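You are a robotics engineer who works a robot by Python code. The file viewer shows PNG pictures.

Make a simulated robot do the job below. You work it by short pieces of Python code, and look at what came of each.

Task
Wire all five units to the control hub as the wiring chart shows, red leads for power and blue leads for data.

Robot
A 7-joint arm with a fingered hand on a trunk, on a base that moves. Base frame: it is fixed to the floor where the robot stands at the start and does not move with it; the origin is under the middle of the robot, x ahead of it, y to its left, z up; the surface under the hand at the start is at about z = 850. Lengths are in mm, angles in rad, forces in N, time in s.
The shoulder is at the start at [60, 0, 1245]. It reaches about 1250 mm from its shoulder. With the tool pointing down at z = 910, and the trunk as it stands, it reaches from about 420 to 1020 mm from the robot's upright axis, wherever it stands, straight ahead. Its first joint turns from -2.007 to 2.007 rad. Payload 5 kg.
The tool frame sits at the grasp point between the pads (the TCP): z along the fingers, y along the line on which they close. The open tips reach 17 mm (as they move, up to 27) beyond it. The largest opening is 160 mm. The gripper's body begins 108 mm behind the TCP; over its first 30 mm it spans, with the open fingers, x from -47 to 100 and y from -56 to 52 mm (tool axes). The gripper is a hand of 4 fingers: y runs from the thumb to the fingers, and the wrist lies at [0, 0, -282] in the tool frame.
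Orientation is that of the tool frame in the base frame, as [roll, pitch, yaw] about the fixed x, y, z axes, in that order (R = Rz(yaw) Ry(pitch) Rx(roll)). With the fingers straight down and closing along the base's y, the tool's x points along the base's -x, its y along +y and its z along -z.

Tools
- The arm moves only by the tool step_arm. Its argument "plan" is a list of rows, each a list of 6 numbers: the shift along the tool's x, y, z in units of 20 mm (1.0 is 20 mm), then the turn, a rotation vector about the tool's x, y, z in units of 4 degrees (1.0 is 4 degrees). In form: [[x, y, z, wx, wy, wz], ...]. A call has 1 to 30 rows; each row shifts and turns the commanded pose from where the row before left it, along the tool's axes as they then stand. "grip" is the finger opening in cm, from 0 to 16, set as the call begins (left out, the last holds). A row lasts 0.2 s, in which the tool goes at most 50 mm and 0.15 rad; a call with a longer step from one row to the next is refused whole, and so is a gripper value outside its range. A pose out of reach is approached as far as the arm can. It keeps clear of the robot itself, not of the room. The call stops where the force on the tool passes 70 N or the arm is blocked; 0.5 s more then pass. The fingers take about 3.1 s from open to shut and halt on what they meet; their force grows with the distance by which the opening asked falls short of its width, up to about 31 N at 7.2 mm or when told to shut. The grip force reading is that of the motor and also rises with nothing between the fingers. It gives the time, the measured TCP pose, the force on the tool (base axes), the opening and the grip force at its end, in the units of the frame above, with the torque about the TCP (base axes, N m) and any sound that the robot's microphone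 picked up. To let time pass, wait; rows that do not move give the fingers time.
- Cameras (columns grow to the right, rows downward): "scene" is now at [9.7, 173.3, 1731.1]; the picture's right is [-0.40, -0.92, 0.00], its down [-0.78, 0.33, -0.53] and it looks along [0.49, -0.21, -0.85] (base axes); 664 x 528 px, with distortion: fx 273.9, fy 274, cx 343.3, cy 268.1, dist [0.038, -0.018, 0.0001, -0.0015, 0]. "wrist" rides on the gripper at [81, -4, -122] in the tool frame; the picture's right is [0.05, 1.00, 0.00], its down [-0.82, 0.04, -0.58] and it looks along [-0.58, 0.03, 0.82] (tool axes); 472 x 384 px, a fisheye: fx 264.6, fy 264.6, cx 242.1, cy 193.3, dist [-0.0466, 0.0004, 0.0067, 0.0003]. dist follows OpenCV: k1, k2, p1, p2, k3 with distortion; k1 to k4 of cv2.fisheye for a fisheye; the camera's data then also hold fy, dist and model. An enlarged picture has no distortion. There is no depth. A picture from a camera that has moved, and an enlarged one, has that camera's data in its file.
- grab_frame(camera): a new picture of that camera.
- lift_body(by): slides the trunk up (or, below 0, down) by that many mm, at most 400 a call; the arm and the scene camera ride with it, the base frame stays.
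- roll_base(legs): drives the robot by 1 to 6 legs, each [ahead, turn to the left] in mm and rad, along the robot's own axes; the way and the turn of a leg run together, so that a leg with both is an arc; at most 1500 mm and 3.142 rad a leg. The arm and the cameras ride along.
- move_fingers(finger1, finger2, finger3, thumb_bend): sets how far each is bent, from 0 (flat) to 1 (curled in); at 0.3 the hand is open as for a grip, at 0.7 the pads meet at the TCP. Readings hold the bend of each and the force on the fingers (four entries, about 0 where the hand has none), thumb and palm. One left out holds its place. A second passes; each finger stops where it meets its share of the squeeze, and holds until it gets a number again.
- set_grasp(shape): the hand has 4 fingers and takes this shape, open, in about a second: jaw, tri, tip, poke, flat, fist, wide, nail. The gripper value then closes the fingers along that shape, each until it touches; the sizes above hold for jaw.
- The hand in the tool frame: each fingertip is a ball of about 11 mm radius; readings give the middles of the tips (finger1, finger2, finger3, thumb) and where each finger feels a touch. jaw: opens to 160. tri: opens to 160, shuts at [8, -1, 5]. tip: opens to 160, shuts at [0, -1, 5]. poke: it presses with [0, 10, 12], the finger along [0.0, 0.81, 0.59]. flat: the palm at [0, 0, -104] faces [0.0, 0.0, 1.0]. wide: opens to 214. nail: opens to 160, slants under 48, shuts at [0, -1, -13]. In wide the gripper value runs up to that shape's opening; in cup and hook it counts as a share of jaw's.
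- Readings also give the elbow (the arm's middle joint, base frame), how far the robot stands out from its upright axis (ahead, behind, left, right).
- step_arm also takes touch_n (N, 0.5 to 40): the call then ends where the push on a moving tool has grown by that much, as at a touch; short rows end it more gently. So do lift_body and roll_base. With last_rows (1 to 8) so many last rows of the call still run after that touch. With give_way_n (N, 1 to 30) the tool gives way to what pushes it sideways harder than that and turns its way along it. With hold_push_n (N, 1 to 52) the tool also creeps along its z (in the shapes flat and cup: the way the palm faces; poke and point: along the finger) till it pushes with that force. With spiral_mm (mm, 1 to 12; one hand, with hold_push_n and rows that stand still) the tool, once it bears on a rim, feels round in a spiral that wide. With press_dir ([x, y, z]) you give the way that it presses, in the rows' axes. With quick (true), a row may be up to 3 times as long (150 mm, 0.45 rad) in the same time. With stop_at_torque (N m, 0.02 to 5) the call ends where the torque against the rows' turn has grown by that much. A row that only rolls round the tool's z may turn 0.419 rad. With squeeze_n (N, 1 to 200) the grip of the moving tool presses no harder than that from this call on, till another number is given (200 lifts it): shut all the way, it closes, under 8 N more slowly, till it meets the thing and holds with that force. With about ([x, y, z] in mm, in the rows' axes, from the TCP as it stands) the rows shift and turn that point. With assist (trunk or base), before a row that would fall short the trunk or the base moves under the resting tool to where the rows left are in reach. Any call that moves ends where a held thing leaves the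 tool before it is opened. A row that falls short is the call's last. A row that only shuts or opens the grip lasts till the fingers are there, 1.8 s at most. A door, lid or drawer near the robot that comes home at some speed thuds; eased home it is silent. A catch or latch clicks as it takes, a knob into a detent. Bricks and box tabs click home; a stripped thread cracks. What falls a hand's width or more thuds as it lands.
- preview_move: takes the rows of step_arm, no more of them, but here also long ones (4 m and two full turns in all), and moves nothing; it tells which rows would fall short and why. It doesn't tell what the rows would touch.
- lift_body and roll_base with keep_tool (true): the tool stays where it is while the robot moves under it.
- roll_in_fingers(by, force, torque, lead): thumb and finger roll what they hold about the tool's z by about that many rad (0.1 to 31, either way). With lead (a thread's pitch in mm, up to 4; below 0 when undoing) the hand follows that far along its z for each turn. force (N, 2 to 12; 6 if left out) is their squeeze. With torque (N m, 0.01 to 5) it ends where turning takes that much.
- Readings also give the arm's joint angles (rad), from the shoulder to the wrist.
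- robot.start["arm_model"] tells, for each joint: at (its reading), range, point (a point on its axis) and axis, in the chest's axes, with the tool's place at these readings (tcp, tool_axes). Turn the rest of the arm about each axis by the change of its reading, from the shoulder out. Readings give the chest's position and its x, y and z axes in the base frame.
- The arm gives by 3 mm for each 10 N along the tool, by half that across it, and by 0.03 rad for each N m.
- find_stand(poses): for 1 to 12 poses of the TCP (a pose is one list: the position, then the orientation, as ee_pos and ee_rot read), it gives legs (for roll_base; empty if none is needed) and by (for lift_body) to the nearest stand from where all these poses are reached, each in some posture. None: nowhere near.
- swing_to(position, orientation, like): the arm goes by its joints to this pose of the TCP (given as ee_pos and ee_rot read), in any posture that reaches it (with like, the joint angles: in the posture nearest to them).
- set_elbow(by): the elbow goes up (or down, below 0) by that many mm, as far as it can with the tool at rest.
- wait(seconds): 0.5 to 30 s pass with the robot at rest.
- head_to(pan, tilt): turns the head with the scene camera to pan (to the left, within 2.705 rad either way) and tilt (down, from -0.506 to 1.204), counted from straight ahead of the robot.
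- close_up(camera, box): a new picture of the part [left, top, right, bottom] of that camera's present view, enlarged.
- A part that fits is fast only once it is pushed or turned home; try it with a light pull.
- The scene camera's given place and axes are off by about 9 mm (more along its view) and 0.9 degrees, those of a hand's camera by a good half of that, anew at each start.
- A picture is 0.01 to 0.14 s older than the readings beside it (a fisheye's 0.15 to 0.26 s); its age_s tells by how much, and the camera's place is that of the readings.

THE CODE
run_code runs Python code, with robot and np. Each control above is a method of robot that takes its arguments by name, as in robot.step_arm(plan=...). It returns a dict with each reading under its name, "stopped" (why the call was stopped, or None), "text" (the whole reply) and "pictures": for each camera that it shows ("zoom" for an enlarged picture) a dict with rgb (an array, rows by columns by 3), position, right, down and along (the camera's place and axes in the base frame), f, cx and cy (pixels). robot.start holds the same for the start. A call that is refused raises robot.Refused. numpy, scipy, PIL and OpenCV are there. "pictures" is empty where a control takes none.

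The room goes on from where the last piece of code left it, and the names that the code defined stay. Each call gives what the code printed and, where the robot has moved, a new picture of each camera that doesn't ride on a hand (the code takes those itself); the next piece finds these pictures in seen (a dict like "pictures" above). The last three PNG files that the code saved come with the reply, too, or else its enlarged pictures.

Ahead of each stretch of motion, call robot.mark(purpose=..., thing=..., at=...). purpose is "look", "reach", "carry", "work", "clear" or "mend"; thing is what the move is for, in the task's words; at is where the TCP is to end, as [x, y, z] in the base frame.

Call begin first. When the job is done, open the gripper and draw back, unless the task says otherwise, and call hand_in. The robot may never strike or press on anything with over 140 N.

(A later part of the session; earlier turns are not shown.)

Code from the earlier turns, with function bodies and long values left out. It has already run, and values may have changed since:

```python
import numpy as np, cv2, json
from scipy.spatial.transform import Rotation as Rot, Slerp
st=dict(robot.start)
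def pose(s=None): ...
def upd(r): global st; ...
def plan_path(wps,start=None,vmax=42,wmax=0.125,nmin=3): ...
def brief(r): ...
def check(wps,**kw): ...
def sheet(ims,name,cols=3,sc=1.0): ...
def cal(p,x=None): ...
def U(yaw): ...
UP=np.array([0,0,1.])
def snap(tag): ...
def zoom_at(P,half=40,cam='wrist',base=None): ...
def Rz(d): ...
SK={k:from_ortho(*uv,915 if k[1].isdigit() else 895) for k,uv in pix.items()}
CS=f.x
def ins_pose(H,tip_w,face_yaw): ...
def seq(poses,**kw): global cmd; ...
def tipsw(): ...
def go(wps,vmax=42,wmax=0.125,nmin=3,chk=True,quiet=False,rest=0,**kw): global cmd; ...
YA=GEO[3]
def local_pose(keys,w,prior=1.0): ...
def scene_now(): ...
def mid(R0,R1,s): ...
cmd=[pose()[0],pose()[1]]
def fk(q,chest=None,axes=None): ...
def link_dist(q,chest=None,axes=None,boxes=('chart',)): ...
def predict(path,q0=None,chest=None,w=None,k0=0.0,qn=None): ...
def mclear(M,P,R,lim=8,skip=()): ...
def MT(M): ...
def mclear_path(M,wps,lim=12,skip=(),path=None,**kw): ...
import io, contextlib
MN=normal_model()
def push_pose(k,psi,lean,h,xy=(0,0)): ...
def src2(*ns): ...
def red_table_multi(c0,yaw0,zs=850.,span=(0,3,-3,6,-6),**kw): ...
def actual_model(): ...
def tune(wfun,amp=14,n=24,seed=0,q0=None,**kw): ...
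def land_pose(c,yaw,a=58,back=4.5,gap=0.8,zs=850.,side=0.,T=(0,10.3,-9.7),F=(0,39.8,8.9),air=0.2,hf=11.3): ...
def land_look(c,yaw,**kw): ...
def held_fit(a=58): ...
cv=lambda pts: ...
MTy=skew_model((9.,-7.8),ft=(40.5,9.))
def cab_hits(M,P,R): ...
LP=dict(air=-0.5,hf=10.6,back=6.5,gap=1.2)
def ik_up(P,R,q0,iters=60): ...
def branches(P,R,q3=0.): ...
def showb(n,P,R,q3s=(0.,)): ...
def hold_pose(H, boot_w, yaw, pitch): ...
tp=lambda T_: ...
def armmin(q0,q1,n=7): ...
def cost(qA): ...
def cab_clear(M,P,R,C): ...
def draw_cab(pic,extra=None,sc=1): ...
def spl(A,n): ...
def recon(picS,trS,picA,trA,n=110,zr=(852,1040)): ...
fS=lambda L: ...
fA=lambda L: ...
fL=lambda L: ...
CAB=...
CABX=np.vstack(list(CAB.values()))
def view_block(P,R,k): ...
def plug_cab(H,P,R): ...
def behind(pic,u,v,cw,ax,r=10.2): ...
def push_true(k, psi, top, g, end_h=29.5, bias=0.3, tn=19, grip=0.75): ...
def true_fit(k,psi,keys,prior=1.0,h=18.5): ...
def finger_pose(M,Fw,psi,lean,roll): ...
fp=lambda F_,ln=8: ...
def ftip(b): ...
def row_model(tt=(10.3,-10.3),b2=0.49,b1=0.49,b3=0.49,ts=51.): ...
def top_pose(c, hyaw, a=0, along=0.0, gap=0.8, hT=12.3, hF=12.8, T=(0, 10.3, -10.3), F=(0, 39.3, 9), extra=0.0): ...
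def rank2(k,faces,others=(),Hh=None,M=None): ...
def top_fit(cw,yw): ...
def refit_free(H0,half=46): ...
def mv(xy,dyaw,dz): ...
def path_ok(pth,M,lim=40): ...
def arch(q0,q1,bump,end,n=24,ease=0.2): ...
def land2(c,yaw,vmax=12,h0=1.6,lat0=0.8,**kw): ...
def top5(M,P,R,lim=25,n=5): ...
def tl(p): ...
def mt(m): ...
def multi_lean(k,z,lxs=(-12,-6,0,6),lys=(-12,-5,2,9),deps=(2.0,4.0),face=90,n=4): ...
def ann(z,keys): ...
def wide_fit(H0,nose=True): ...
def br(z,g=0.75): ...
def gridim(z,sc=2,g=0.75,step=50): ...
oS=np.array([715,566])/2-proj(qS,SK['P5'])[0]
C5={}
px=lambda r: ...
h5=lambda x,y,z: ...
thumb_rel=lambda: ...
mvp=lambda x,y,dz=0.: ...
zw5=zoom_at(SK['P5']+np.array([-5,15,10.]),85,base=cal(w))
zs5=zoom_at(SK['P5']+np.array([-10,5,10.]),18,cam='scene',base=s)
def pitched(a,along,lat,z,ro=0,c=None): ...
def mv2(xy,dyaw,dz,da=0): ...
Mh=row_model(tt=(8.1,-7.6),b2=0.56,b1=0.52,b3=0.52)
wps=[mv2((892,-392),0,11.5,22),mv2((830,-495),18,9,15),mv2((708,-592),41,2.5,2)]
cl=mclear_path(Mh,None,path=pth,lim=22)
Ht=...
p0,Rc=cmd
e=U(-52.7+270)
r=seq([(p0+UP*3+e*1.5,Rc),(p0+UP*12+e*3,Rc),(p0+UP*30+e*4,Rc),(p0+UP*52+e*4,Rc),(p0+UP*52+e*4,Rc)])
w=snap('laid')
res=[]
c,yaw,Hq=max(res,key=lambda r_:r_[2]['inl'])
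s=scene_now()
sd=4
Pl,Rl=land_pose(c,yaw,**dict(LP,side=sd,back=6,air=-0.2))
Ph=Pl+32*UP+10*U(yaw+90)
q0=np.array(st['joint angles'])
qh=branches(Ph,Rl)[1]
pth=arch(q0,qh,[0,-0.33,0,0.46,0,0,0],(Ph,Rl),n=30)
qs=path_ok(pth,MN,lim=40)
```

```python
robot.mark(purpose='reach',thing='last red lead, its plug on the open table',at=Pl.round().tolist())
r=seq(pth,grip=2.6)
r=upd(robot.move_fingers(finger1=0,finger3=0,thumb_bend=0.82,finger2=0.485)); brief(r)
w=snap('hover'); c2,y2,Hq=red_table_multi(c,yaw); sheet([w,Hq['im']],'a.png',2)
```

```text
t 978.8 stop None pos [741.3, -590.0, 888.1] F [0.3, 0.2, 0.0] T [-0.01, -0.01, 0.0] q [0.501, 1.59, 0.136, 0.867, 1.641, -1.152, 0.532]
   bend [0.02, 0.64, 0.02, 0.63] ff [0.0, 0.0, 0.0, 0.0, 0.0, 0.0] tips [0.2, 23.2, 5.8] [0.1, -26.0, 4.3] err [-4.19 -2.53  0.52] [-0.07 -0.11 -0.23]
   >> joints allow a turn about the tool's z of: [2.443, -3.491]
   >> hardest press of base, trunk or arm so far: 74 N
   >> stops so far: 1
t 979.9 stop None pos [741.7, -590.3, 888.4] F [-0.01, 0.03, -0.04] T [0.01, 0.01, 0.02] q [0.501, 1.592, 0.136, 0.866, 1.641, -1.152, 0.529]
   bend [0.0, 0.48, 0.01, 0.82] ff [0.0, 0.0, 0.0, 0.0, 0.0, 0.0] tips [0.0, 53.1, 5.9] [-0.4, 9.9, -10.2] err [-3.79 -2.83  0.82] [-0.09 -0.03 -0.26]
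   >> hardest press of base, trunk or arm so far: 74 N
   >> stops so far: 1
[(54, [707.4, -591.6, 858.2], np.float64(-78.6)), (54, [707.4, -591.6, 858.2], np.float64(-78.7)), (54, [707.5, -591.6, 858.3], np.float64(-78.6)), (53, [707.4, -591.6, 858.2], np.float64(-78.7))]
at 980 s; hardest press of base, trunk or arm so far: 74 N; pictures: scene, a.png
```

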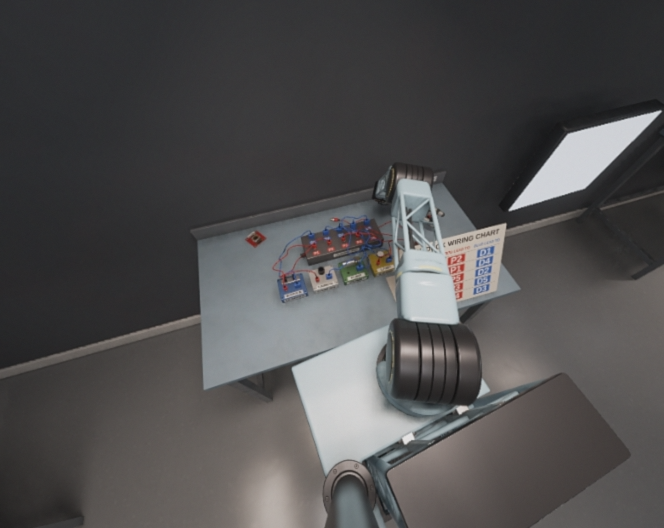

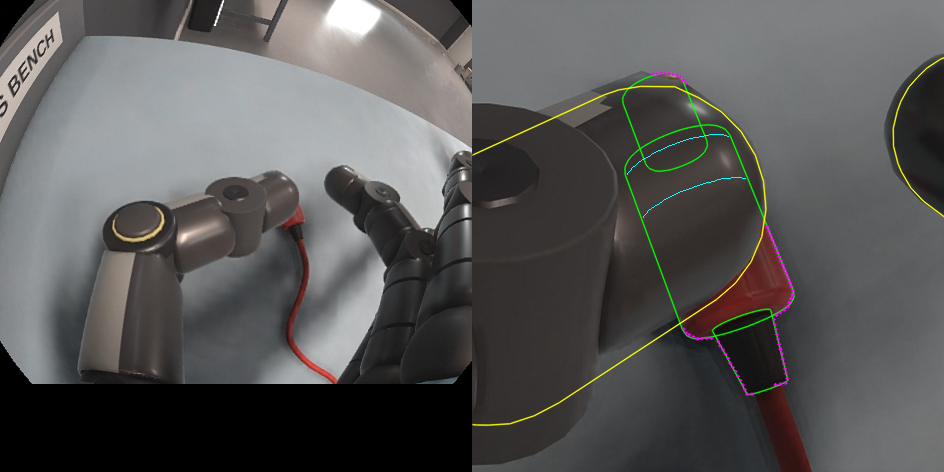

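```python
c,yaw=c2,-78.7
r=land2(c,yaw,**dict(LP,side=3,back=6,air=-0.2))
c4,y4=land_look(c,yaw)
```

```text
T [ -0.    9.9 -10.2] F [ 0.  38.4  9.2] clearance {'f2/table': 4.3, 'f3/table': 7.9, 'thumb/table': 0.1, 'palm/table': 9.7}
t 981.3 stop None pos [734.0, -590.5, 855.4] F [-0.1, 0.3, 0.7] T [0.02, 0.06, 0.01] q [0.497, 1.672, 0.14, 0.768, 1.649, -1.173, 0.494]
   bend [0.0, 0.48, 0.01, 0.82] ff [0.0, 0.0, 0.1, 0.0, 0.1, 0.0] tips [0.0, 53.1, 5.9] [-0.6, 11.2, -11.0] err [-4.21 -2.9  -0.44] [ 0.08 -0.15 -0.09]
   >> joints allow a turn about the tool's z of: [2.443, -3.491]
   >> hardest press of base, trunk or arm so far: 74 N
   >> stops so far: 1
t 981.9 stop None pos [734.0, -590.7, 855.4] F [0.0, 0.2, -0.9] T [0.01, 0.04, -0.01] q [0.497, 1.672, 0.14, 0.768, 1.649, -1.173, 0.494]
   bend [0.0, 0.48, 0.01, 0.82] ff [0.0, 0.1, 0.0, 0.0, 0.1, 0.1] tips [0.0, 53.1, 5.9] [-0.6, 11.2, -11.0] err [-3.98 -3.07  0.54] [ 0.07 -0.12 -0.31]
   >> joints allow a turn about the tool's z of: [2.443, -3.491]
   >> hardest press of base, trunk or arm so far: 74 N
   >> stops so far: 1
nail over table 0.1 closed finger z 10.9 tips z [69.4 16.1 18.3 12.9]
red: c [-1.16 26.19  5.73] tip [11.78 18.08 25.15] axis [ 0.52 -0.33  0.79] med 0.33 [59, 39, 24] [17, 25] ring 
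   lying at [ 707.34 -591.12  858.4 ] yaw -79.0 pitch -0.4
1 along -8.0 lat -24.5 up 7.8
3 along -7.9 lat 20.5 up 4.5
at 982 s; hardest press of base, trunk or arm so far: 74 N; pictures: scene, a.png
```

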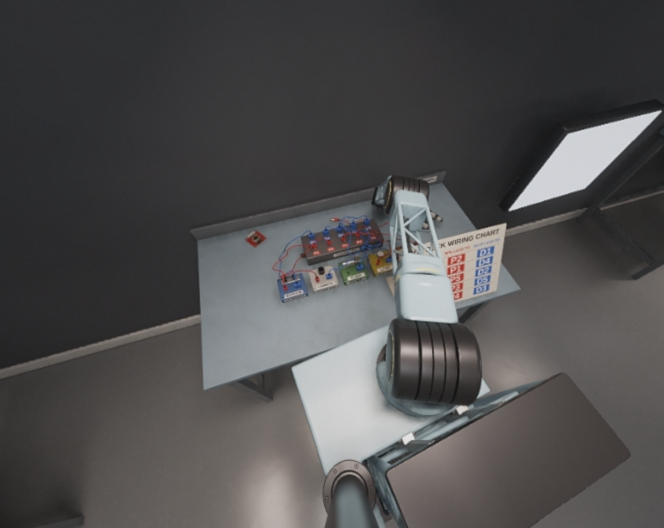

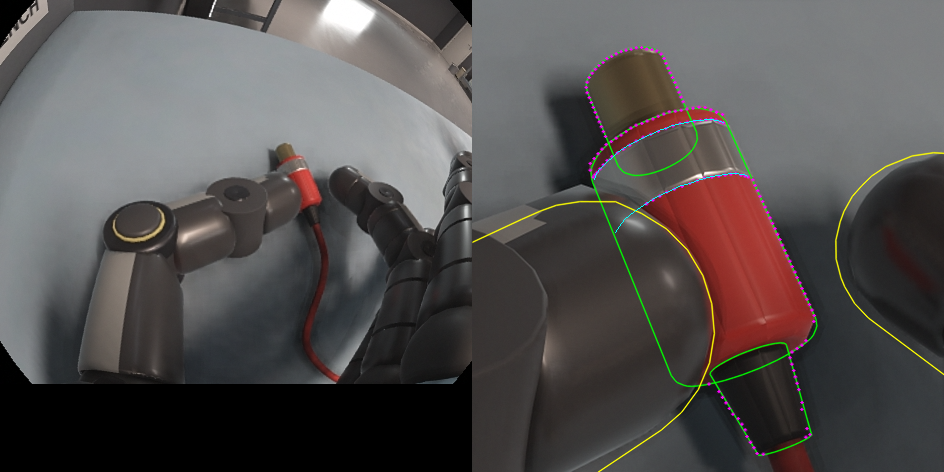

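```python
r=upd(robot.move_fingers(finger2=0.66)); brief(r)
w=snap('grip'); H=held_fit(); sheet([w,H['im']],'a.png',2)
```

```text
t 983.2 stop None pos [734.7, -589.5, 857.3] F [-0.15, 0.62, 1.89] T [0.01, 0.1, -0.02] q [0.496, 1.67, 0.14, 0.768, 1.649, -1.176, 0.492]
   bend [0.0, 0.55, 0.01, 0.79] ff [0.1, 5.1, 0.1, 0.0, 8.4, 0.0] tips [-0.8, 37.9, 10.3] [-0.3, 8.0, -5.9] err [-3.28 -1.87  2.44] [-0.01 -0.05 -0.17]
   >> touch: [-, [-1.8, 31.0, 7.2], -, [-3.2, 12.6, 1.8]]
   >> hardest press of base, trunk or arm so far: 74 N
   >> stops so far: 1
inl 99 c [-0.44 21.07  8.4 ] tip [12.57 11.95 27.31] a 58.2 side 0.5
contact (off-centre deg, axial deg, dist) [(9.4, -2.6, 7.6), (30.5, 16.4, 9.4)] forces 5.1 8.4 span 34.0 opening 106.4
   offset d 3.2 back 5.5
at 983 s; hardest press of base, trunk or arm so far: 74 N; pictures: scene, a.png
```

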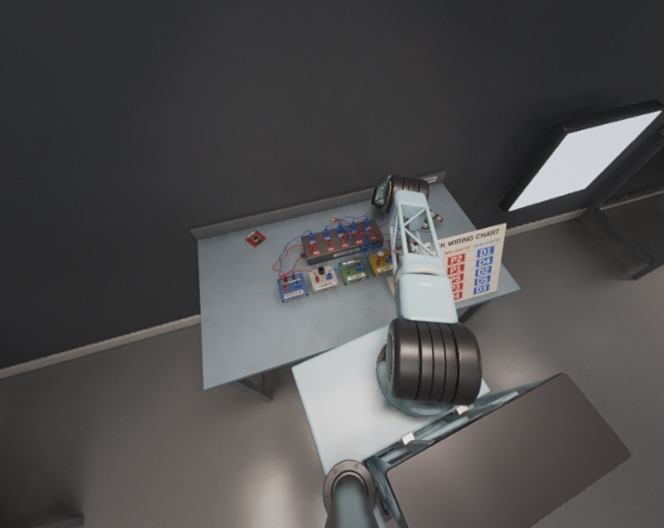

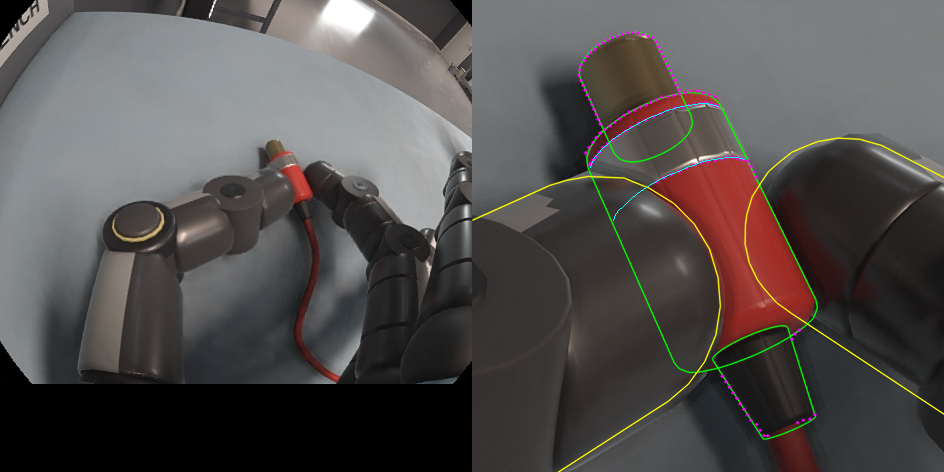

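```python
robot.mark(purpose='carry',thing='last red lead, plug to hub socket P5',at=(SK['P5']+30*UP).round().tolist())
p0,R0=cmd; r=seq([(p0+UP*h,R0) for h in (1.5,3.5,7,11)])
w=snap('lifted'); H=wide_fit(H); sheet([w,H['im']],'a.png',2)
```

```text
t 984.6 stop None pos [734.7, -591.3, 865.7] F [-0.7, 0.3, -1.1] T [0.01, 0.01, 0.03] q [0.499, 1.646, 0.14, 0.801, 1.646, -1.173, 0.501]
   bend [0.0, 0.56, 0.0, 0.79] ff [0.0, 4.0, 0.0, 0.1, 3.6, 0.0] tips [-0.2, 35.3, 10.2] [-0.1, 5.8, -4.9] err [-3.28 -3.67 -0.16] [-0.03 -0.18 -0.21]
   >> touch: [-, [-2.1, 29.0, 8.1], -, [-4.1, 13.8, 0.2]]
   >> joints allow a turn about the tool's z of: [2.443, -3.491]
   >> hardest press of base, trunk or arm so far: 74 N
   >> stops so far: 1
inl 102 c [-1.9  19.19 11.43] tip [11.35 12.73 31.24] a 57.3 side 7.0
contact (off-centre deg, axial deg, dist) [(18.2, -8.8, 6.9), (21.8, -0.8, 10.3)] forces 4.0 3.6 span 33.1 opening 108.7
   offset d 6.0 back 6.5
at 985 s; hardest press of base, trunk or arm so far: 74 N; pictures: scene, a.png
```

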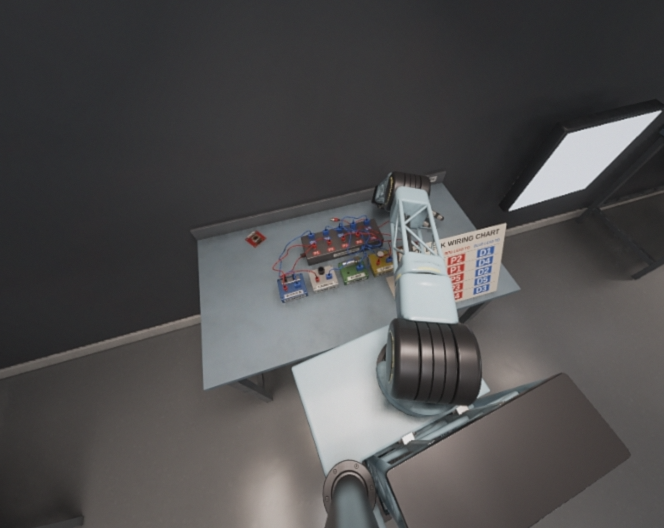

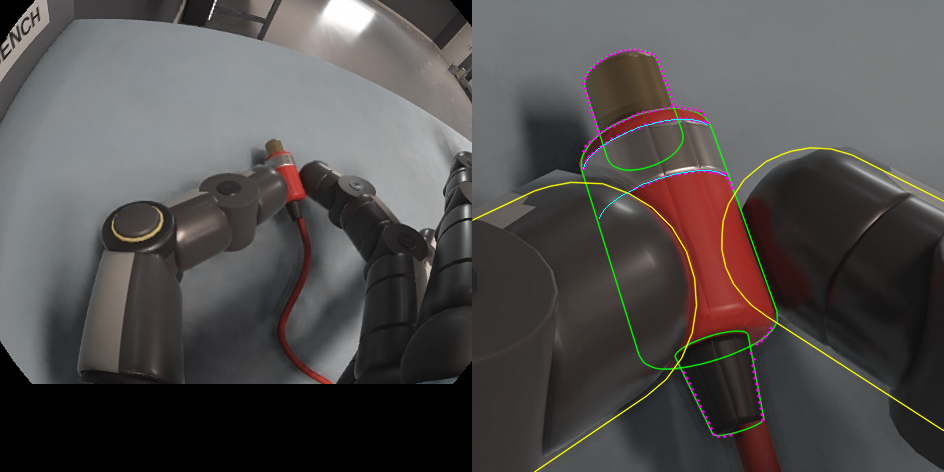

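```python
r=upd(robot.move_fingers(finger2=0.66)); brief(r)
w=snap('g'); H=wide_fit(H); s=scene_now(); zl=zoom_at(np.array([880,-170,858.]),22,cam='scene',base=s); sheet([w,H['im'],zl],'a.png',3)
Mh=actual_model()
wps=[hold_pose(H,[750,-625,895],-66,0),hold_pose(H,[752,-725,995],-58,3),hold_pose(H,[725,-768,1110],-53,8)]
pth=plan_path(wps,vmax=24,wmax=0.1); qs=path_ok(pth,Mh); print(check(wps,vmax=24,wmax=0.1))
```

```text
t 985.6 stop None pos [734.8, -591.3, 866.0] F [-0.19, 0.22, 0.02] T [0.02, 0.02, 0.0] q [0.499, 1.646, 0.14, 0.801, 1.646, -1.175, 0.501]
   bend [0.0, 0.58, 0.0, 0.76] ff [0.0, 6.3, 0.1, 0.1, 6.0, 0.0] tips [0.0, 33.1, 9.6] [0.5, 4.7, -8.5] err [-3.18 -3.67  0.14] [ 0.12 -0.07 -0.31]
   >> touch: [-, [-2.5, 26.8, 7.2], -, [-1.9, 11.2, 1.2]]
   >> hardest press of base, trunk or arm so far: 74 N
   >> stops so far: 1
inl 108 c [-2.52 16.54  9.36] tip [11.27  6.47 27.21] a 56.0 side -2.5
contact (off-centre deg, axial deg, dist) [(23.9, -4.5, 7.2), (22.1, 14.7, 11.9)] forces 6.3 6.0 span 33.7 opening 109.6
   offset d 7.1 back 5.8
arm axis distances {'wdrum/wall': (117, '4/16')} end q [ 0.75  1.26  0.19  0.97  1.61 -0.8  -0.03] elbow [ 423. -328. 1511.]
  max dq 0.04 max step 23 mm 0.04 rad {'f2/table': (13.2, '1/16'), 'f3/table': (23.3, '1/16'), 'thumb/table': (13.3, '1/16'), 'palm/table': (25.2, '1/16')}
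every row is in reach
at 986 s; hardest press of base, trunk or arm so far: 74 N; pictures: scene, a.png
```

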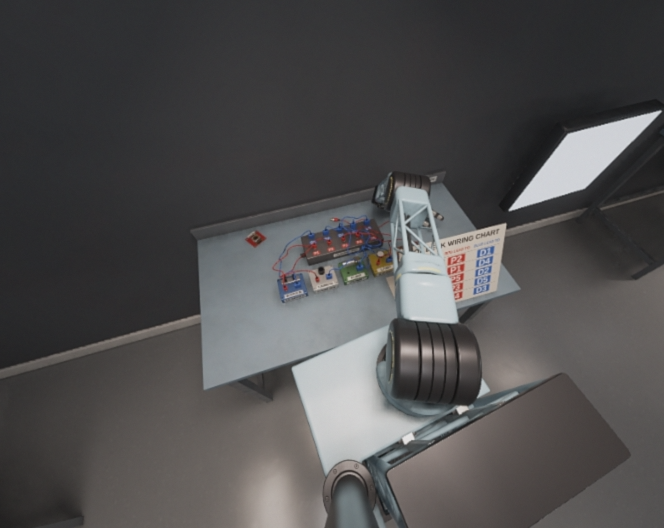

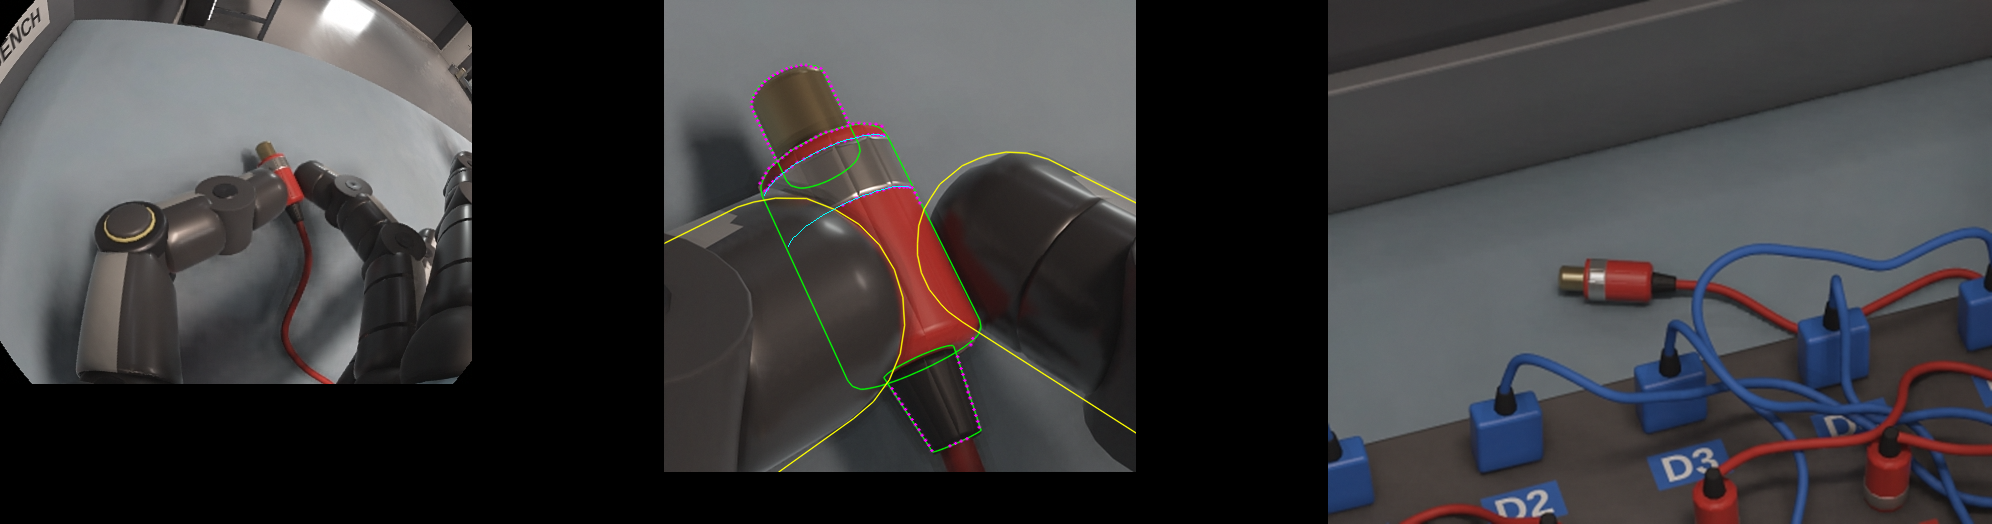

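```python
r=go(wps,vmax=24,wmax=0.1,rest=1)
w=snap('drag'); H=wide_fit(H); s=scene_now(); zl=zoom_at(np.array([790,-420,858.]),40,cam='scene',base=s); sheet([w,H['im'],zl],'a.png',3)
```

```text
t 989.4 stop None pos [750.6, -780.7, 1110.9] F [0.1, 0.5, 0.2] T [0.0, 0.02, -0.01] q [0.766, 1.265, 0.208, 0.967, 1.592, -0.81, -0.035]
   bend [0.0, 0.58, 0.0, 0.76] ff [0.0, 6.2, 0.1, 0.0, 5.8, 0.0] tips [0.0, 33.1, 9.6] [0.5, 4.7, -8.5] err [-4.9  -3.78  1.42] [ 0.08  0.03 -0.05]
   >> touch: [-, [-2.4, 26.0, 7.0], -, [-2.0, 9.9, 1.8]]
   >> joints allow a turn about the tool's z of: [2.967, -2.967]
   >> hardest press of base, trunk or arm so far: 74 N
   >> stops so far: 1
inl 114 c [-2.38 16.28  8.99] tip [11.91  6.43 26.56] a 54.6 side -2.4
contact (off-centre deg, axial deg, dist) [(22.1, -2.9, 7.9), (26.8, 18.8, 11.8)] forces 6.2 5.8 span 33.7 opening 109.6
   offset d 7.1 back 5.5
at 989 s; hardest press of base, trunk or arm so far: 74 N; pictures: scene, a.png
```

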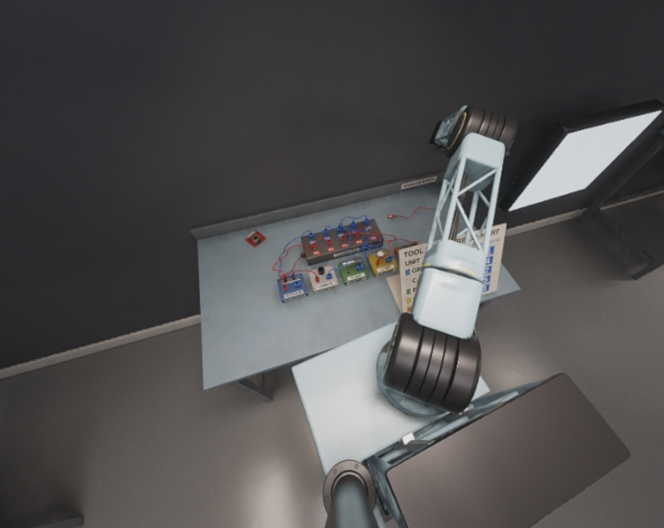

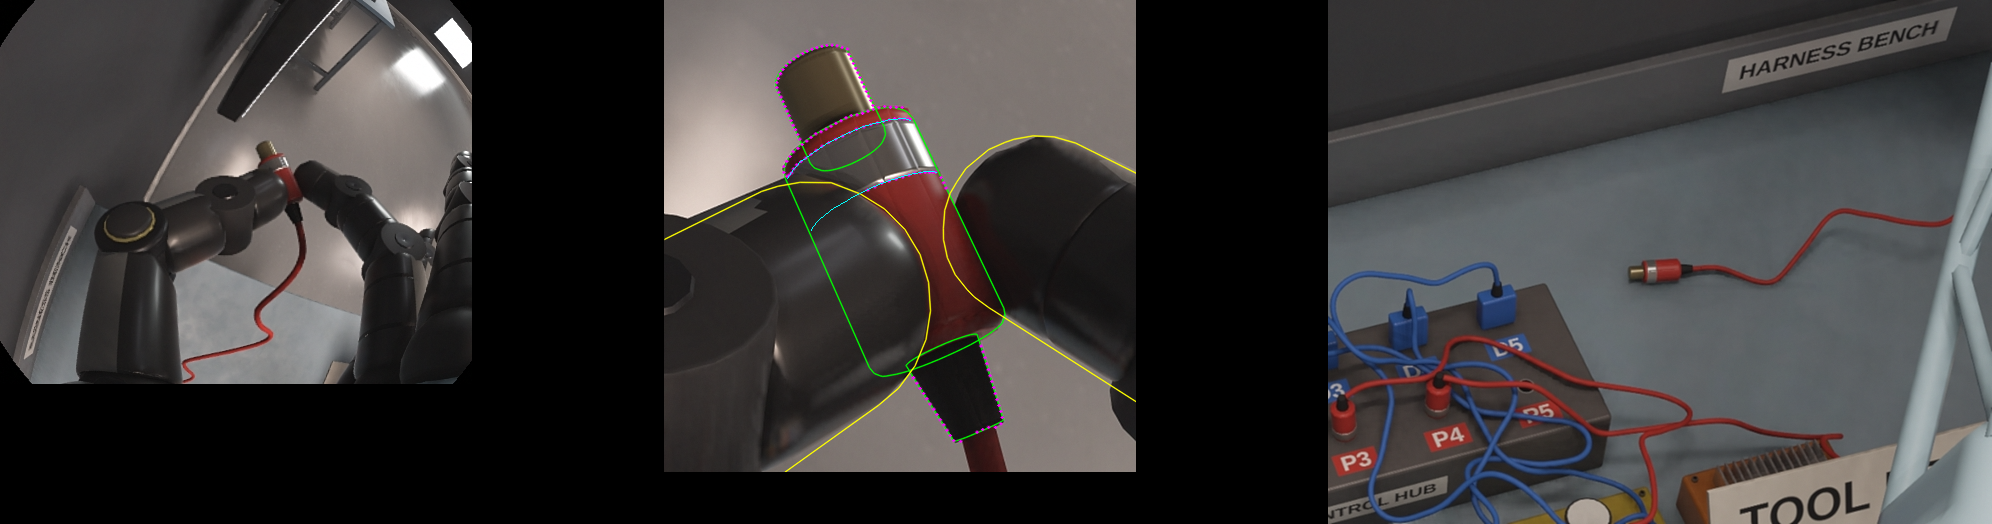

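```python
qW=cal(zw5); qS=cal(zs5,CS)
TR2={'RH':([(320,490),(400,507),(500,518),(640,517),(720,530),(790,580),(860,640),(900,672)],[(472,305),(480,380),(468,470),(435,550),(408,630),(402,680),(440,703),(550,710),(620,712)]),
     'B4':([(330,445),(420,430),(520,440),(595,480),(630,540),(620,630),(575,720),(520,810),(470,900)],[(740,285),(700,350),(680,430),(655,510),(610,575),(555,595),(480,572),(410,510),(330,435),(240,360)]),
     'B2':([(350,545),(420,610),(500,640),(640,657),(800,678),(900,697)],[(660,305),(570,360),(542,420),(550,520),(555,620),(545,680),(500,695)])}
for k,(ts,tw) in TR2.items():
    C,e=recon(qS,np.array(ts)/2-oS,qW,np.array(tw)/2,n=40,zr=(905,965)); C5[k]=C; rel=(C-SK['P5'])@Rz(YA)
    i=np.argmin(np.linalg.norm(rel[:,:2],axis=1)); print(k,'err %.1f'%e,'closest',rel[i].round(0),[tuple(int(v) for v in p.round()) for p in rel[::5]])
C5['RL']=np.array([h5(*p_) for p_ in spl([(6,68,35),(26,52,24),(49,34,8),(46,16,4),(30,-3,3),(12,-16,2),(-6,-32,2),(-16,-47,2)],50)])
CABX0=CABX.copy(); keep=[np.asarray(CAB['B5']),np.asarray(CAB['B4'])[np.asarray(CAB['B4'])[:,0]<630],np.asarray(CAB['B2'])[np.asarray(CAB['B2'])[:,0]<630],np.asarray(CAB['B3'])[np.asarray(CAB['B3'])[:,0]<620]]
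CABX=np.vstack(keep+[C5[k] for k in ('RH','B4','B2','RL')]+[C5['B3'][C5['B3'][:,2]>911]])
Mh=actual_model()
for f in (-165,-150,-140,-130,-120,45,60,75):
    Pi,Ri=ins_pose(H,SK['P5']-5*UP,f); P12=ins_pose(H,SK['P5']+12*UP,f); print(f,mclear(MT(Mh),Pi,Ri,lim=20),cab_hits(Mh,Pi,Ri),'at +12',cab_hits(Mh,*P12),'view',view_block(*P12,'P5')); showb('   ',Pi,Ri)
for f in (-150,-135,-120,-105,-90,-60,-30,0,60,90):
    Pp,Rp=push_pose('P5',f,25,33.); print('push',f,mclear(MT(MN),Pp,Rp,lim=14),cab_hits(MN,Pp,Rp),end=' '); showb('',Pp,Rp)
```

```text
RH err 1.8 closest [-26.  14.  40.] [(0, 62, 34), (-6, 51, 33), (-12, 40, 33), (-18, 29, 36), (-24, 19, 39), (-31, 9, 40), (-36, -1, 32), (-43, -9, 24)]
B4 err 1.8 closest [-7. 18. 26.] [(17, 54, 22), (11, 40, 27), (4, 27, 28), (-7, 18, 26), (-24, 19, 25), (-34, 27, 19), (-44, 38, 15), (-55, 50, 13)]
B2 err 1.2 closest [-27.   9.   4.] [(3, 55, 15), (-7, 50, 11), (-14, 41, 9), (-19, 31, 7), (-24, 20, 6), (-27, 9, 4), (-32, -2, 3), (-37, -12, 2)]
-165 {'f2/hub': 11.3, 'thumb/hub': 12.8} {'f1': -1, 'f2': -9} at +12 {'f2': 0} view 16.5
           [0.69 1.19 0.   1.6  1.14 0.88 2.63] [-2.   -0.88 -0.51] 118 wdrum/chart
-150 {'f2/hub': 11.3, 'thumb/hub': 12.8} {'f2': -7} at +12 {'f2': 0} view 12.3
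           [0.66 1.24 0.   1.44 0.89 1.02 2.69] [-2.26 -1.02 -0.45] 172 wdrum/chart
-140 {'f2/hub': 11.3, 'thumb/hub': 12.8} {'f2': -5} at +12 {'f2': 0} view 9.8
           [0.64 1.28 0.   1.32 0.75 1.12 2.69] [-2.39 -1.12 -0.45] 211 wdrum/chart
-130 {'f2/hub': 11.3, 'thumb/hub': 12.8, 'thumb/plugD5': 18.8} {'f2': -2} at +12 {'f2': 1} view 8.0
           [0.61 1.32 0.   1.21 0.63 1.23 2.68] [-2.51 -1.23 -0.46] 205 wdrum/wall
-120 {'f2/hub': 11.3, 'thumb/hub': 12.8, 'thumb/plugD5': 9.8, 'thumb/bootD5': 19.1} {'f2': 1} at +12 {'f2': 2} view 6.8
           [0.58 1.36 0.   1.1  0.53 1.33 2.64] [-2.61 -1.33 -0.5 ] 173 wdrum/wall
45 {'f2/hub': 11.3, 'thumb/hub': 12.8, 'f2/bootD5': 18.4, 'thumb/plugP4': 16.3} {'f1': 1, 'thumb': -12} at +12 {'thumb': -7} view -0.2
           [ 0.05  1.15  0.    1.75 -1.34  0.81  1.83] [ 1.81 -0.81 -1.31] 267 wdrum/wall
60 {'f2/hub': 11.3, 'thumb/hub': 12.8, 'cam/bootP3': 18.9} {'f1': -4, 'thumb': -13} at +12 {'thumb': -9} view 1.8
           [ 0.07  1.12  0.    1.89 -1.72  0.75  1.98] [ 1.42 -0.75 -1.16] 217 wdrum/chart
75 {'f2/hub': 11.3, 'thumb/hub': 12.8, 'f1/bootD4': 15.4} {'f1': -10, 'thumb': -9} at +12 {'thumb': -10} view 8.2
           [ 0.12  1.1   0.    2.01 -2.14  0.76  2.13] [ 1.   -0.76 -1.01] 157 wdrum/chart
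push -150 {} {'f1': -12, 'f2': -6}            [0.53 0.99 0.   1.88 1.47 0.38 2.24] [-1.67 -0.38 -0.9 ] 127 wdrum/chart
push -135 {} {'f1': -7, 'f2': -7}            [0.55 1.02 0.   1.8  1.13 0.47 2.32] [-2.01 -0.47 -0.82] 142 wdrum/chart
push -120 {} {'f2': -6, 'f3': 2}            [0.55 1.04 0.   1.71 0.88 0.58 2.32] [-2.26 -0.58 -0.82] 168 wdrum/chart
push -105 {} {'f2': -3}            [0.55 1.07 0.   1.62 0.68 0.7  2.27] [-2.46 -0.7  -0.87] 199 wdrum/chart
push -90 {} {'f2': 3}            [0.53 1.11 0.   1.53 0.53 0.81 2.19] [-2.61 -0.81 -0.96] 234 wdrum/chart
push -60 {} {}            [0.47 1.16 0.   1.38 0.28 0.99 1.95] [-2.86 -0.99 -1.19] 191 wdrum/wall
push -30 {} {'thumb': -1}            [0.4  1.19 0.   1.29 0.06 1.09 1.66] [-3.08 -1.09 -1.48] 163 wdrum/wall
push 0 {} {'thumb': -5}            [ 0.32  1.19  0.    1.32 -0.15  1.06  1.36] [ 2.99 -1.06 -1.79] 165 wdrum/wall
push 60 {} {'thumb': -4}            [ 0.2   1.08  0.    1.6  -0.66  0.72  0.88] [ 2.49 -0.72 -2.26] 216 wdrum/wall
push 90 {} {'f1': 2, 'thumb': -3}            [ 0.19  1.02  0.    1.78 -1.08  0.49  0.81] [ 2.06 -0.49 -2.33] 252 wdrum/chart
at 989 s; hardest press of base, trunk or arm so far: 74 N; pictures: none, as the robot has not moved
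```

```python
FACE=-125; p0,R0=cmd[0].copy(),cmd[1]; Pi,Ri=ins_pose(H,SK['P5']+12*UP,FACE); print(np.degrees(Rot.from_matrix(R0.T@Ri).magnitude()))
def wf(x):
    e_=Rot.from_rotvec(np.radians(x[0])*U(0)+np.radians(x[1])*U(90)).as_matrix()
    return [(np.array([725,-600,1115.]),e_@mid(R0,Ri,0.4)),(np.array([700,-390,1085.]),mid(np.eye(3),e_,0.5)@mid(R0,Ri,0.8)),(Pi+np.array([2,-14,75.]),Ri),(Pi+32*UP,Ri),(Pi+14*UP,Ri)]
wps,qs=tune(wf,amp=20,n=40,vmax=34,wmax=0.1); pth=plan_path(wps,vmax=34,wmax=0.1); path_ok(pth,Mh,lim=25); print(len(pth)); print(np.array(qs)[::2].round(2)); print([cab_hits(Mh,*p_) for p_ in pth[-6:]])
```

```text
107.53703522052082
cost 4.96 x [-8.  -3.1] end q [ 1.03  1.48  0.84  1.2   2.82 -1.22  0.06] arm dist 169 plain cost 5.08
arm axis distances {} end q [ 1.03  1.48  0.84  1.2   2.82 -1.22  0.06] elbow [ 344. -413. 1417.]
  max dq 0.08 max step 29 mm 0.10 rad {}
23
[[ 0.76  1.25  0.23  0.98  1.63 -0.84 -0.04]
 [ 0.78  1.21  0.32  1.03  1.78 -0.93 -0.09]
 [ 0.8   1.17  0.4   1.06  1.93 -1.03 -0.1 ]
 [ 0.83  1.14  0.48  1.09  2.07 -1.11 -0.08]
 [ 0.86  1.15  0.56  1.1   2.21 -1.19 -0.08]
 [ 0.89  1.16  0.63  1.1   2.33 -1.26 -0.07]
 [ 0.93  1.18  0.69  1.12  2.46 -1.31 -0.05]
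 [ 0.98  1.21  0.75  1.16  2.57 -1.32 -0.01]
 [ 1.01  1.26  0.8   1.18  2.68 -1.32  0.03]
 [ 1.04  1.34  0.84  1.2   2.78 -1.3   0.06]
 [ 1.05  1.43  0.86  1.22  2.84 -1.25  0.07]
 [ 1.03  1.48  0.84  1.2   2.82 -1.22  0.06]]
[{}, {}, {}, {}, {}, {}]
at 989 s; hardest press of base, trunk or arm so far: 74 N; pictures: none, as the robot has not moved
```

```python
q0=np.array(st['joint angles']); Pa=Pi+np.array([2,-16,90.]); qa=branches(Pa,Ri)[0]; print(qa)
for bump in ([0,-0.12,0,0.1,0,0,0],[0,-0.2,0,0.25,0,0,0],[0,-0.15,0,0.2,0,0.3,0]):
    pth=arch(q0,qa,bump,(Pa,Ri),n=24,ease=0.1); pth2=pth+plan_path([(Pi+40*UP,Ri),(Pi+14*UP,Ri)],start=pth[-1],vmax=24); qs=path_ok(pth2,Mh,lim=25); print(np.array(qs)[::3].round(2))
    print([(p_.round().astype(int).tolist(),(R_@H['R'][:,0]).round(1).tolist()) for p_,R_ in pth2[::3]])
```

```text
[0.61 1.18 0.   1.23 0.56 1.36 2.7 ]
arm axis distances {} end q [ 1.1   1.57  1.02  1.2   2.61 -1.27  0.18] elbow [ 319. -429. 1377.]
  max dq 0.31 max step 33 mm 0.14 rad {'thumb/wall': (-1.9, '10/29'), 'f2/wall': (17.0, '10/29')}
[[ 0.76  1.25  0.21  0.99  1.54 -0.73  0.07]
 [ 0.76  1.2   0.23  1.05  1.4  -0.51  0.38]
 [ 0.81  1.17  0.32  1.11  1.26 -0.3   0.63]
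 [ 0.89  1.17  0.5   1.17  1.7  -0.14  0.27]
 [ 1.11  1.35  1.    1.21  2.03 -0.4  -0.21]
 [ 1.16  1.45  1.16  1.23  2.25 -0.66 -0.25]
 [ 1.16  1.49  1.17  1.23  2.43 -0.92 -0.13]
 [ 1.15  1.49  1.11  1.23  2.57 -1.17  0.06]
 [ 1.13  1.49  1.06  1.23  2.64 -1.33  0.21]
 [ 1.1   1.56  1.03  1.21  2.61 -1.28  0.18]]
[([779, -771, 1116], [0.6, -0.8, -0.0]), ([846, -736, 1132], [0.7, -0.7, 0.1]), ([901, -676, 1138], [0.7, -0.7, 0.1]), ([931, -593, 1129], [0.8, -0.6, 0.0]), ([927, -500, 1105], [0.8, -0.5, -0.2]), ([889, -413, 1075], [0.8, -0.4, -0.5]), ([828, -344, 1049], [0.6, -0.2, -0.8]), ([755, -296, 1036], [0.3, -0.1, -1.0]), ([704, -271, 1027], [0.0, 0.0, -1.0]), ([702, -258, 970], [0.0, -0.0, -1.0])]
arm axis distances {} end q [ 1.1   1.57  1.01  1.2   2.62 -1.27  0.17] elbow [ 321. -428. 1380.]
  max dq 0.28 max step 32 mm 0.13 rad {}
[[ 0.76  1.24  0.21  1.01  1.54 -0.73  0.07]
 [ 0.77  1.17  0.24  1.12  1.39 -0.51  0.38]
 [ 0.82  1.11  0.34  1.23  1.27 -0.31  0.62]
 [ 0.91  1.1   0.49  1.31  1.69 -0.15  0.31]
 [ 1.14  1.28  0.97  1.36  2.04 -0.4  -0.13]
 [ 1.2   1.4   1.13  1.35  2.27 -0.66 -0.19]
 [ 1.19  1.45  1.15  1.32  2.45 -0.91 -0.09]
 [ 1.16  1.47  1.1   1.27  2.59 -1.16  0.07]
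 [ 1.12  1.49  1.04  1.23  2.66 -1.32  0.2 ]
 [ 1.1   1.55  1.01  1.21  2.63 -1.27  0.17]]
[([777, -767, 1116], [0.6, -0.8, -0.0]), ([836, -721, 1131], [0.7, -0.7, 0.1]), ([878, -649, 1135], [0.8, -0.6, 0.1]), ([897, -559, 1126], [0.8, -0.6, -0.0]), ([888, -465, 1105], [0.8, -0.5, -0.3]), ([854, -384, 1080], [0.7, -0.4, -0.5]), ([803, -325, 1057], [0.6, -0.2, -0.8]), ([745, -289, 1041], [0.2, -0.1, -1.0]), ([704, -271, 1027], [0.0, 0.0, -1.0]), ([702, -258, 970], [0.0, -0.0, -1.0])]
arm axis distances {} end q [ 1.09  1.56  1.    1.2   2.63 -1.27  0.16] elbow [ 322. -427. 1382.]
  max dq 0.36 max step 38 mm 0.14 rad {'thumb/wall': (11.3, '7/29')}
[[ 0.76  1.25  0.22  1.    1.54 -0.7   0.07]
 [ 0.79  1.2   0.28  1.1   1.37 -0.39  0.36]
 [ 0.85  1.16  0.39  1.19  1.52 -0.12  0.32]
 [ 1.13  1.35  1.01  1.26  2.   -0.35 -0.39]
 [ 1.21  1.47  1.22  1.31  2.24 -0.62 -0.48]
 [ 1.21  1.51  1.24  1.31  2.41 -0.85 -0.35]
 [ 1.19  1.5   1.19  1.29  2.54 -1.05 -0.16]
 [ 1.15  1.48  1.1   1.26  2.63 -1.22  0.05]
 [ 1.12  1.48  1.03  1.23  2.67 -1.32  0.19]
 [ 1.1   1.55  1.    1.21  2.64 -1.27  0.17]]
[([787, -765, 1111], [0.7, -0.8, -0.0]), ([867, -700, 1112], [0.8, -0.6, 0.1]), ([916, -601, 1109], [0.9, -0.5, 0.0]), ([921, -487, 1103], [0.9, -0.4, -0.1]), ([888, -390, 1092], [0.9, -0.3, -0.4]), ([837, -326, 1079], [0.8, -0.2, -0.6]), ([784, -291, 1062], [0.5, -0.1, -0.8]), ([735, -277, 1046], [0.2, -0.0, -1.0]), ([704, -271, 1027], [0.0, 0.0, -1.0]), ([702, -258, 970], [0.0, -0.0, -1.0])]
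at 989 s; hardest press of base, trunk or arm so far: 74 N; pictures: none, as the robot has not moved
```

```python
rng=np.random.default_rng(1); res=[]
for FACE in (-125,-121):
  Pi,Ri=ins_pose(H,SK['P5']+12*UP,FACE)
  for it in range(70):
    x=rng.uniform(-1,1,5)
    e_=Rot.from_rotvec(np.radians(x[0]*30)*U(0)+np.radians(x[1]*30)*U(90)+np.radians(x[2]*25)*UP).as_matrix()
    wps=[(np.array([735+40*x[3],-600,1100+30*x[4]]),e_@mid(R0,Ri,0.36)),(np.array([705+20*x[3],-390,1075+20*x[4]]),mid(np.eye(3),e_,0.55)@mid(R0,Ri,0.76)),(Pi+np.array([2,-14,75.]),Ri),(Pi+32*UP,Ri),(Pi+14*UP,Ri)]
    pth=plan_path(wps,vmax=34,wmax=0.1); qs=np.array(predict(pth)); dq=np.abs(np.diff(np.vstack([q0,qs]),axis=0))
    res.append((max(0,qs[:,4].max()-2.62)*20+np.linalg.norm(dq,axis=1).sum()+0.05*len(pth),FACE,qs[:,4].max(),dq.max(),len(pth),x,wps,qs))
res.sort(key=lambda r:r[0])
for r_ in res[:6]: print(round(r_[0],2),r_[1],round(r_[2],2),round(r_[3],2),r_[4],r_[5].round(1),r_[7][-1].round(2),min(min(link_dist(q_,boxes=('chart','wall')).values()) for q_ in r_[7][::2]))
```

```text
4.42 -125 2.62 0.28 24 [ 0.5 -0.1 -0.6  0.8 -1. ] [ 0.22  2.05  1.14 -0.84  2.62 -2.21 -0.35] 84
4.51 -121 2.62 0.22 24 [-0.1  0.7 -0.2  0.   0.9] [ 0.23  2.05  1.1  -0.79  2.62 -2.22 -0.39] 50
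4.59 -121 2.6 0.26 25 [-0.3  0.8 -0.6  0.1  0.6] [ 0.23  2.04  1.12 -0.79  2.6  -2.22 -0.4 ] 49
4.69 -125 2.63 0.23 24 [-0.2  0.7 -0.2  0.1 -0.9] [ 0.22  2.06  1.13 -0.84  2.63 -2.21 -0.35] 58
4.8 -125 2.62 0.38 24 [ 0.5  0.1 -0.3  0.6 -0.4] [ 0.22  2.05  1.14 -0.84  2.62 -2.21 -0.35] 90
5.01 -125 2.62 0.25 25 [-0.2  0.9  0.3  0.4  0. ] [ 0.22  2.06  1.14 -0.84  2.62 -2.21 -0.35] 42
at 989 s; hardest press of base, trunk or arm so far: 74 N; pictures: none, as the robot has not moved
```

```python
ok=[r_ for r_ in res if r_[7][:,3].min()>0.45]
for r_ in ok[:8]: print(round(r_[0],2),r_[1],round(r_[2],2),round(r_[3],2),r_[4],r_[5].round(1),r_[7][-1].round(2),min(min(link_dist(q_,boxes=('chart','wall')).values()) for q_ in r_[7][::2]))
print([ (round(r_[2],2),r_[7][-1].round(2).tolist()) for r_ in ok if r_[7][-1][5]>0][:3])
# with the elbow leant out first
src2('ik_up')
for q3 in (0.4,0.55,0.7):
    b=ik_up(p0,R0,[0.9,1.35,q3,1.0,1.4,-0.9,0.0],80); qs=np.array(predict(plan_path(wf([0,0]),vmax=34,wmax=0.1),q0=b[0])); print(q3,b[0].round(2),fk(b[0])[0][3].round(),'->',qs[-1].round(2),qs[:,4].max().round(2),min(min(link_dist(q_,boxes=('chart','wall')).values()) for q_ in qs))
print(st['elbow'])
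```

```text
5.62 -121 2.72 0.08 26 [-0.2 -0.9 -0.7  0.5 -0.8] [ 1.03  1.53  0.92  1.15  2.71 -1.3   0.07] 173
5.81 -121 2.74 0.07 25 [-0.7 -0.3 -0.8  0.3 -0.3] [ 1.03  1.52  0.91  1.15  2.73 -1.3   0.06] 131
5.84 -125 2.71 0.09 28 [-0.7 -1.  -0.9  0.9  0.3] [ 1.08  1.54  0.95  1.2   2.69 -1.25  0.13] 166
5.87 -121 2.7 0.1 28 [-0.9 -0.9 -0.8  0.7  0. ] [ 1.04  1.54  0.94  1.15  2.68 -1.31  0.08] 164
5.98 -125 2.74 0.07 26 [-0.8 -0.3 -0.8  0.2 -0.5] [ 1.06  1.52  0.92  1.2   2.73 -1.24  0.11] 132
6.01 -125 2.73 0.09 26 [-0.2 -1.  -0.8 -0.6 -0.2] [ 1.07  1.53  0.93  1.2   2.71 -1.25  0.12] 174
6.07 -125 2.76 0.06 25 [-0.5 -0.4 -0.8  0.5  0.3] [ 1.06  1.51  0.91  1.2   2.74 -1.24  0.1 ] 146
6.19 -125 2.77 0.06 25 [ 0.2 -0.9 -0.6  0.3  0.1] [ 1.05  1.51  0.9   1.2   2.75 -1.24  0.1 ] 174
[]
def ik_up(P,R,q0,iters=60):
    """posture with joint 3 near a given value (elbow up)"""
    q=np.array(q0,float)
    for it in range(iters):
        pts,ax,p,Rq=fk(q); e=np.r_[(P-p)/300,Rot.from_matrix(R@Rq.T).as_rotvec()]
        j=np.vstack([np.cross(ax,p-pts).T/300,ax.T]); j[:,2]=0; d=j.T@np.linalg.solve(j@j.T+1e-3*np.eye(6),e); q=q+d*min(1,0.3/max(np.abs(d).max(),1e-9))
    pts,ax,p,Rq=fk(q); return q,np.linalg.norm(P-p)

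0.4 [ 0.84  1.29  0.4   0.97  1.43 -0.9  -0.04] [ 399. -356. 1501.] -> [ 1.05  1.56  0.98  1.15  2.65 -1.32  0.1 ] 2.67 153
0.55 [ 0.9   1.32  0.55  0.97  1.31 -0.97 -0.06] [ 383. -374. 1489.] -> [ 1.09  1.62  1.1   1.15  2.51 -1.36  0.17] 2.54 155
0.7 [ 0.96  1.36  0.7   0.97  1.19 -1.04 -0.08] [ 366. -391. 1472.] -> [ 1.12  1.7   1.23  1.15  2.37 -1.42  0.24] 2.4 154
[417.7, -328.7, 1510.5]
at 989 s; hardest press of base, trunk or arm so far: 74 N; pictures: none, as the robot has not moved
```

```python
r_=ok[0]; FACE=r_[1]; wps=r_[6]; Pi,Ri=ins_pose(H,SK['P5']+12*UP,FACE)
pth=plan_path(wps,vmax=34,wmax=0.1); qs=path_ok(pth,Mh,lim=25); print([cab_hits(Mh,*p_) for p_ in pth[-5:]])
q1=predict([ins_pose(H,SK['P5']-5*UP,FACE)],q0=qs[-1])[-1]; print(q1.round(2))
for psi in (-120,-105,-90):
    Pp,Rp=push_pose('P5',psi,28,45); qq=predict(plan_path([(Pp,Rp)],start=(Pi+14*UP,Ri),wmax=0.08),q0=qs[-1]); print(psi,qq[-1].round(2),np.array(qq)[:,4].max().round(2),min(link_dist(qq[-1],boxes=('chart','wall')).values()))
print(check(wps,vmax=34,wmax=0.1))
```

```text
arm axis distances {} end q [ 1.03  1.53  0.92  1.15  2.71 -1.3   0.07] elbow [ 345. -413. 1395.]
  max dq 0.08 max step 28 mm 0.10 rad {}
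[{}, {}, {}, {}, {}]
[ 1.02  1.57  0.91  1.11  2.7  -1.29  0.05]
-120 [ 1.16  1.27  0.81  1.72  2.51 -0.52  0.31] 2.7 202
-105 [ 1.15  1.34  0.88  1.61  2.48 -0.73  0.09] 2.69 217
-90 [ 1.12  1.39  0.93  1.51  2.44 -0.92 -0.12] 2.69 229
every row is in reach
at 989 s; hardest press of base, trunk or arm so far: 74 N; pictures: scene
```

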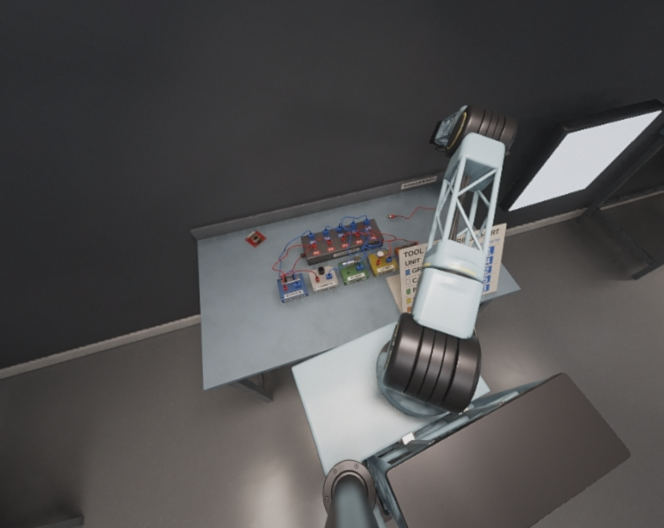

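```python
r=go(wps,vmax=34,wmax=0.1,rest=2)
H=wide_fit(H); w=snap('ins P5'); Pt,Rt,ims=local_pose(['P5'],w,prior=0.7); print('TIP-SOCKET',(Pt+Rt@H['tip']-SK['P5'])@Rz(YA),'axis',np.degrees((Rt@H['R'][:,0])@Rz(YA))[:2],Pt-pose()[0])
s=scene_now(); sheet([w,H['im'],br(zoom_at(SK['P5']+8*UP,45,base=cal(w)))]+ims[:1]+[zoom_at(np.array([760,-350,880.]),45,cam='scene',base=s)],'a.png',3)
```

```text
t 995.1 stop None pos [702.1, -261.9, 960.0] F [-0.22, 0.41, -0.37] T [0.03, -0.02, 0.02] q [1.11, 1.595, 1.115, 1.18, 2.522, -1.372, 0.188]
   bend [0.0, 0.58, 0.0, 0.76] ff [0.0, 5.8, 0.0, 0.0, 5.9, 0.0] tips [0.0, 33.1, 9.6] [0.5, 4.7, -8.5] err [-0.97 -4.57 -0.51] [ 0.23 -0.16 -0.29]
   >> touch: [-, [-3.7, 24.3, 7.0], -, [-1.1, 10.5, 3.7]]
   >> joints allow a turn about the tool's z of: [2.967, -2.793]
   >> hardest press of base, trunk or arm so far: 74 N
   >> stops so far: 1
inl 111 c [-2.18 15.96  8.78] tip [12.66  6.54 26.13] a 53.0 side -1.7
contact (off-centre deg, axial deg, dist) [(27.6, -4.0, 9.9), (23.7, 23.4, 13.6)] forces 5.8 5.9 span 33.7 opening 109.6
   offset d 7.1 back 5.4
P5 [ 0.65 -2.24  0.  ] 0.2 60 2.5 True
TIP-SOCKET [-1.16 -4.8  27.14] axis [-0.99 -0.81] [-0.5   0.53  1.76]
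at 995 s; hardest press of base, trunk or arm so far: 74 N; pictures: scene, a.png
```

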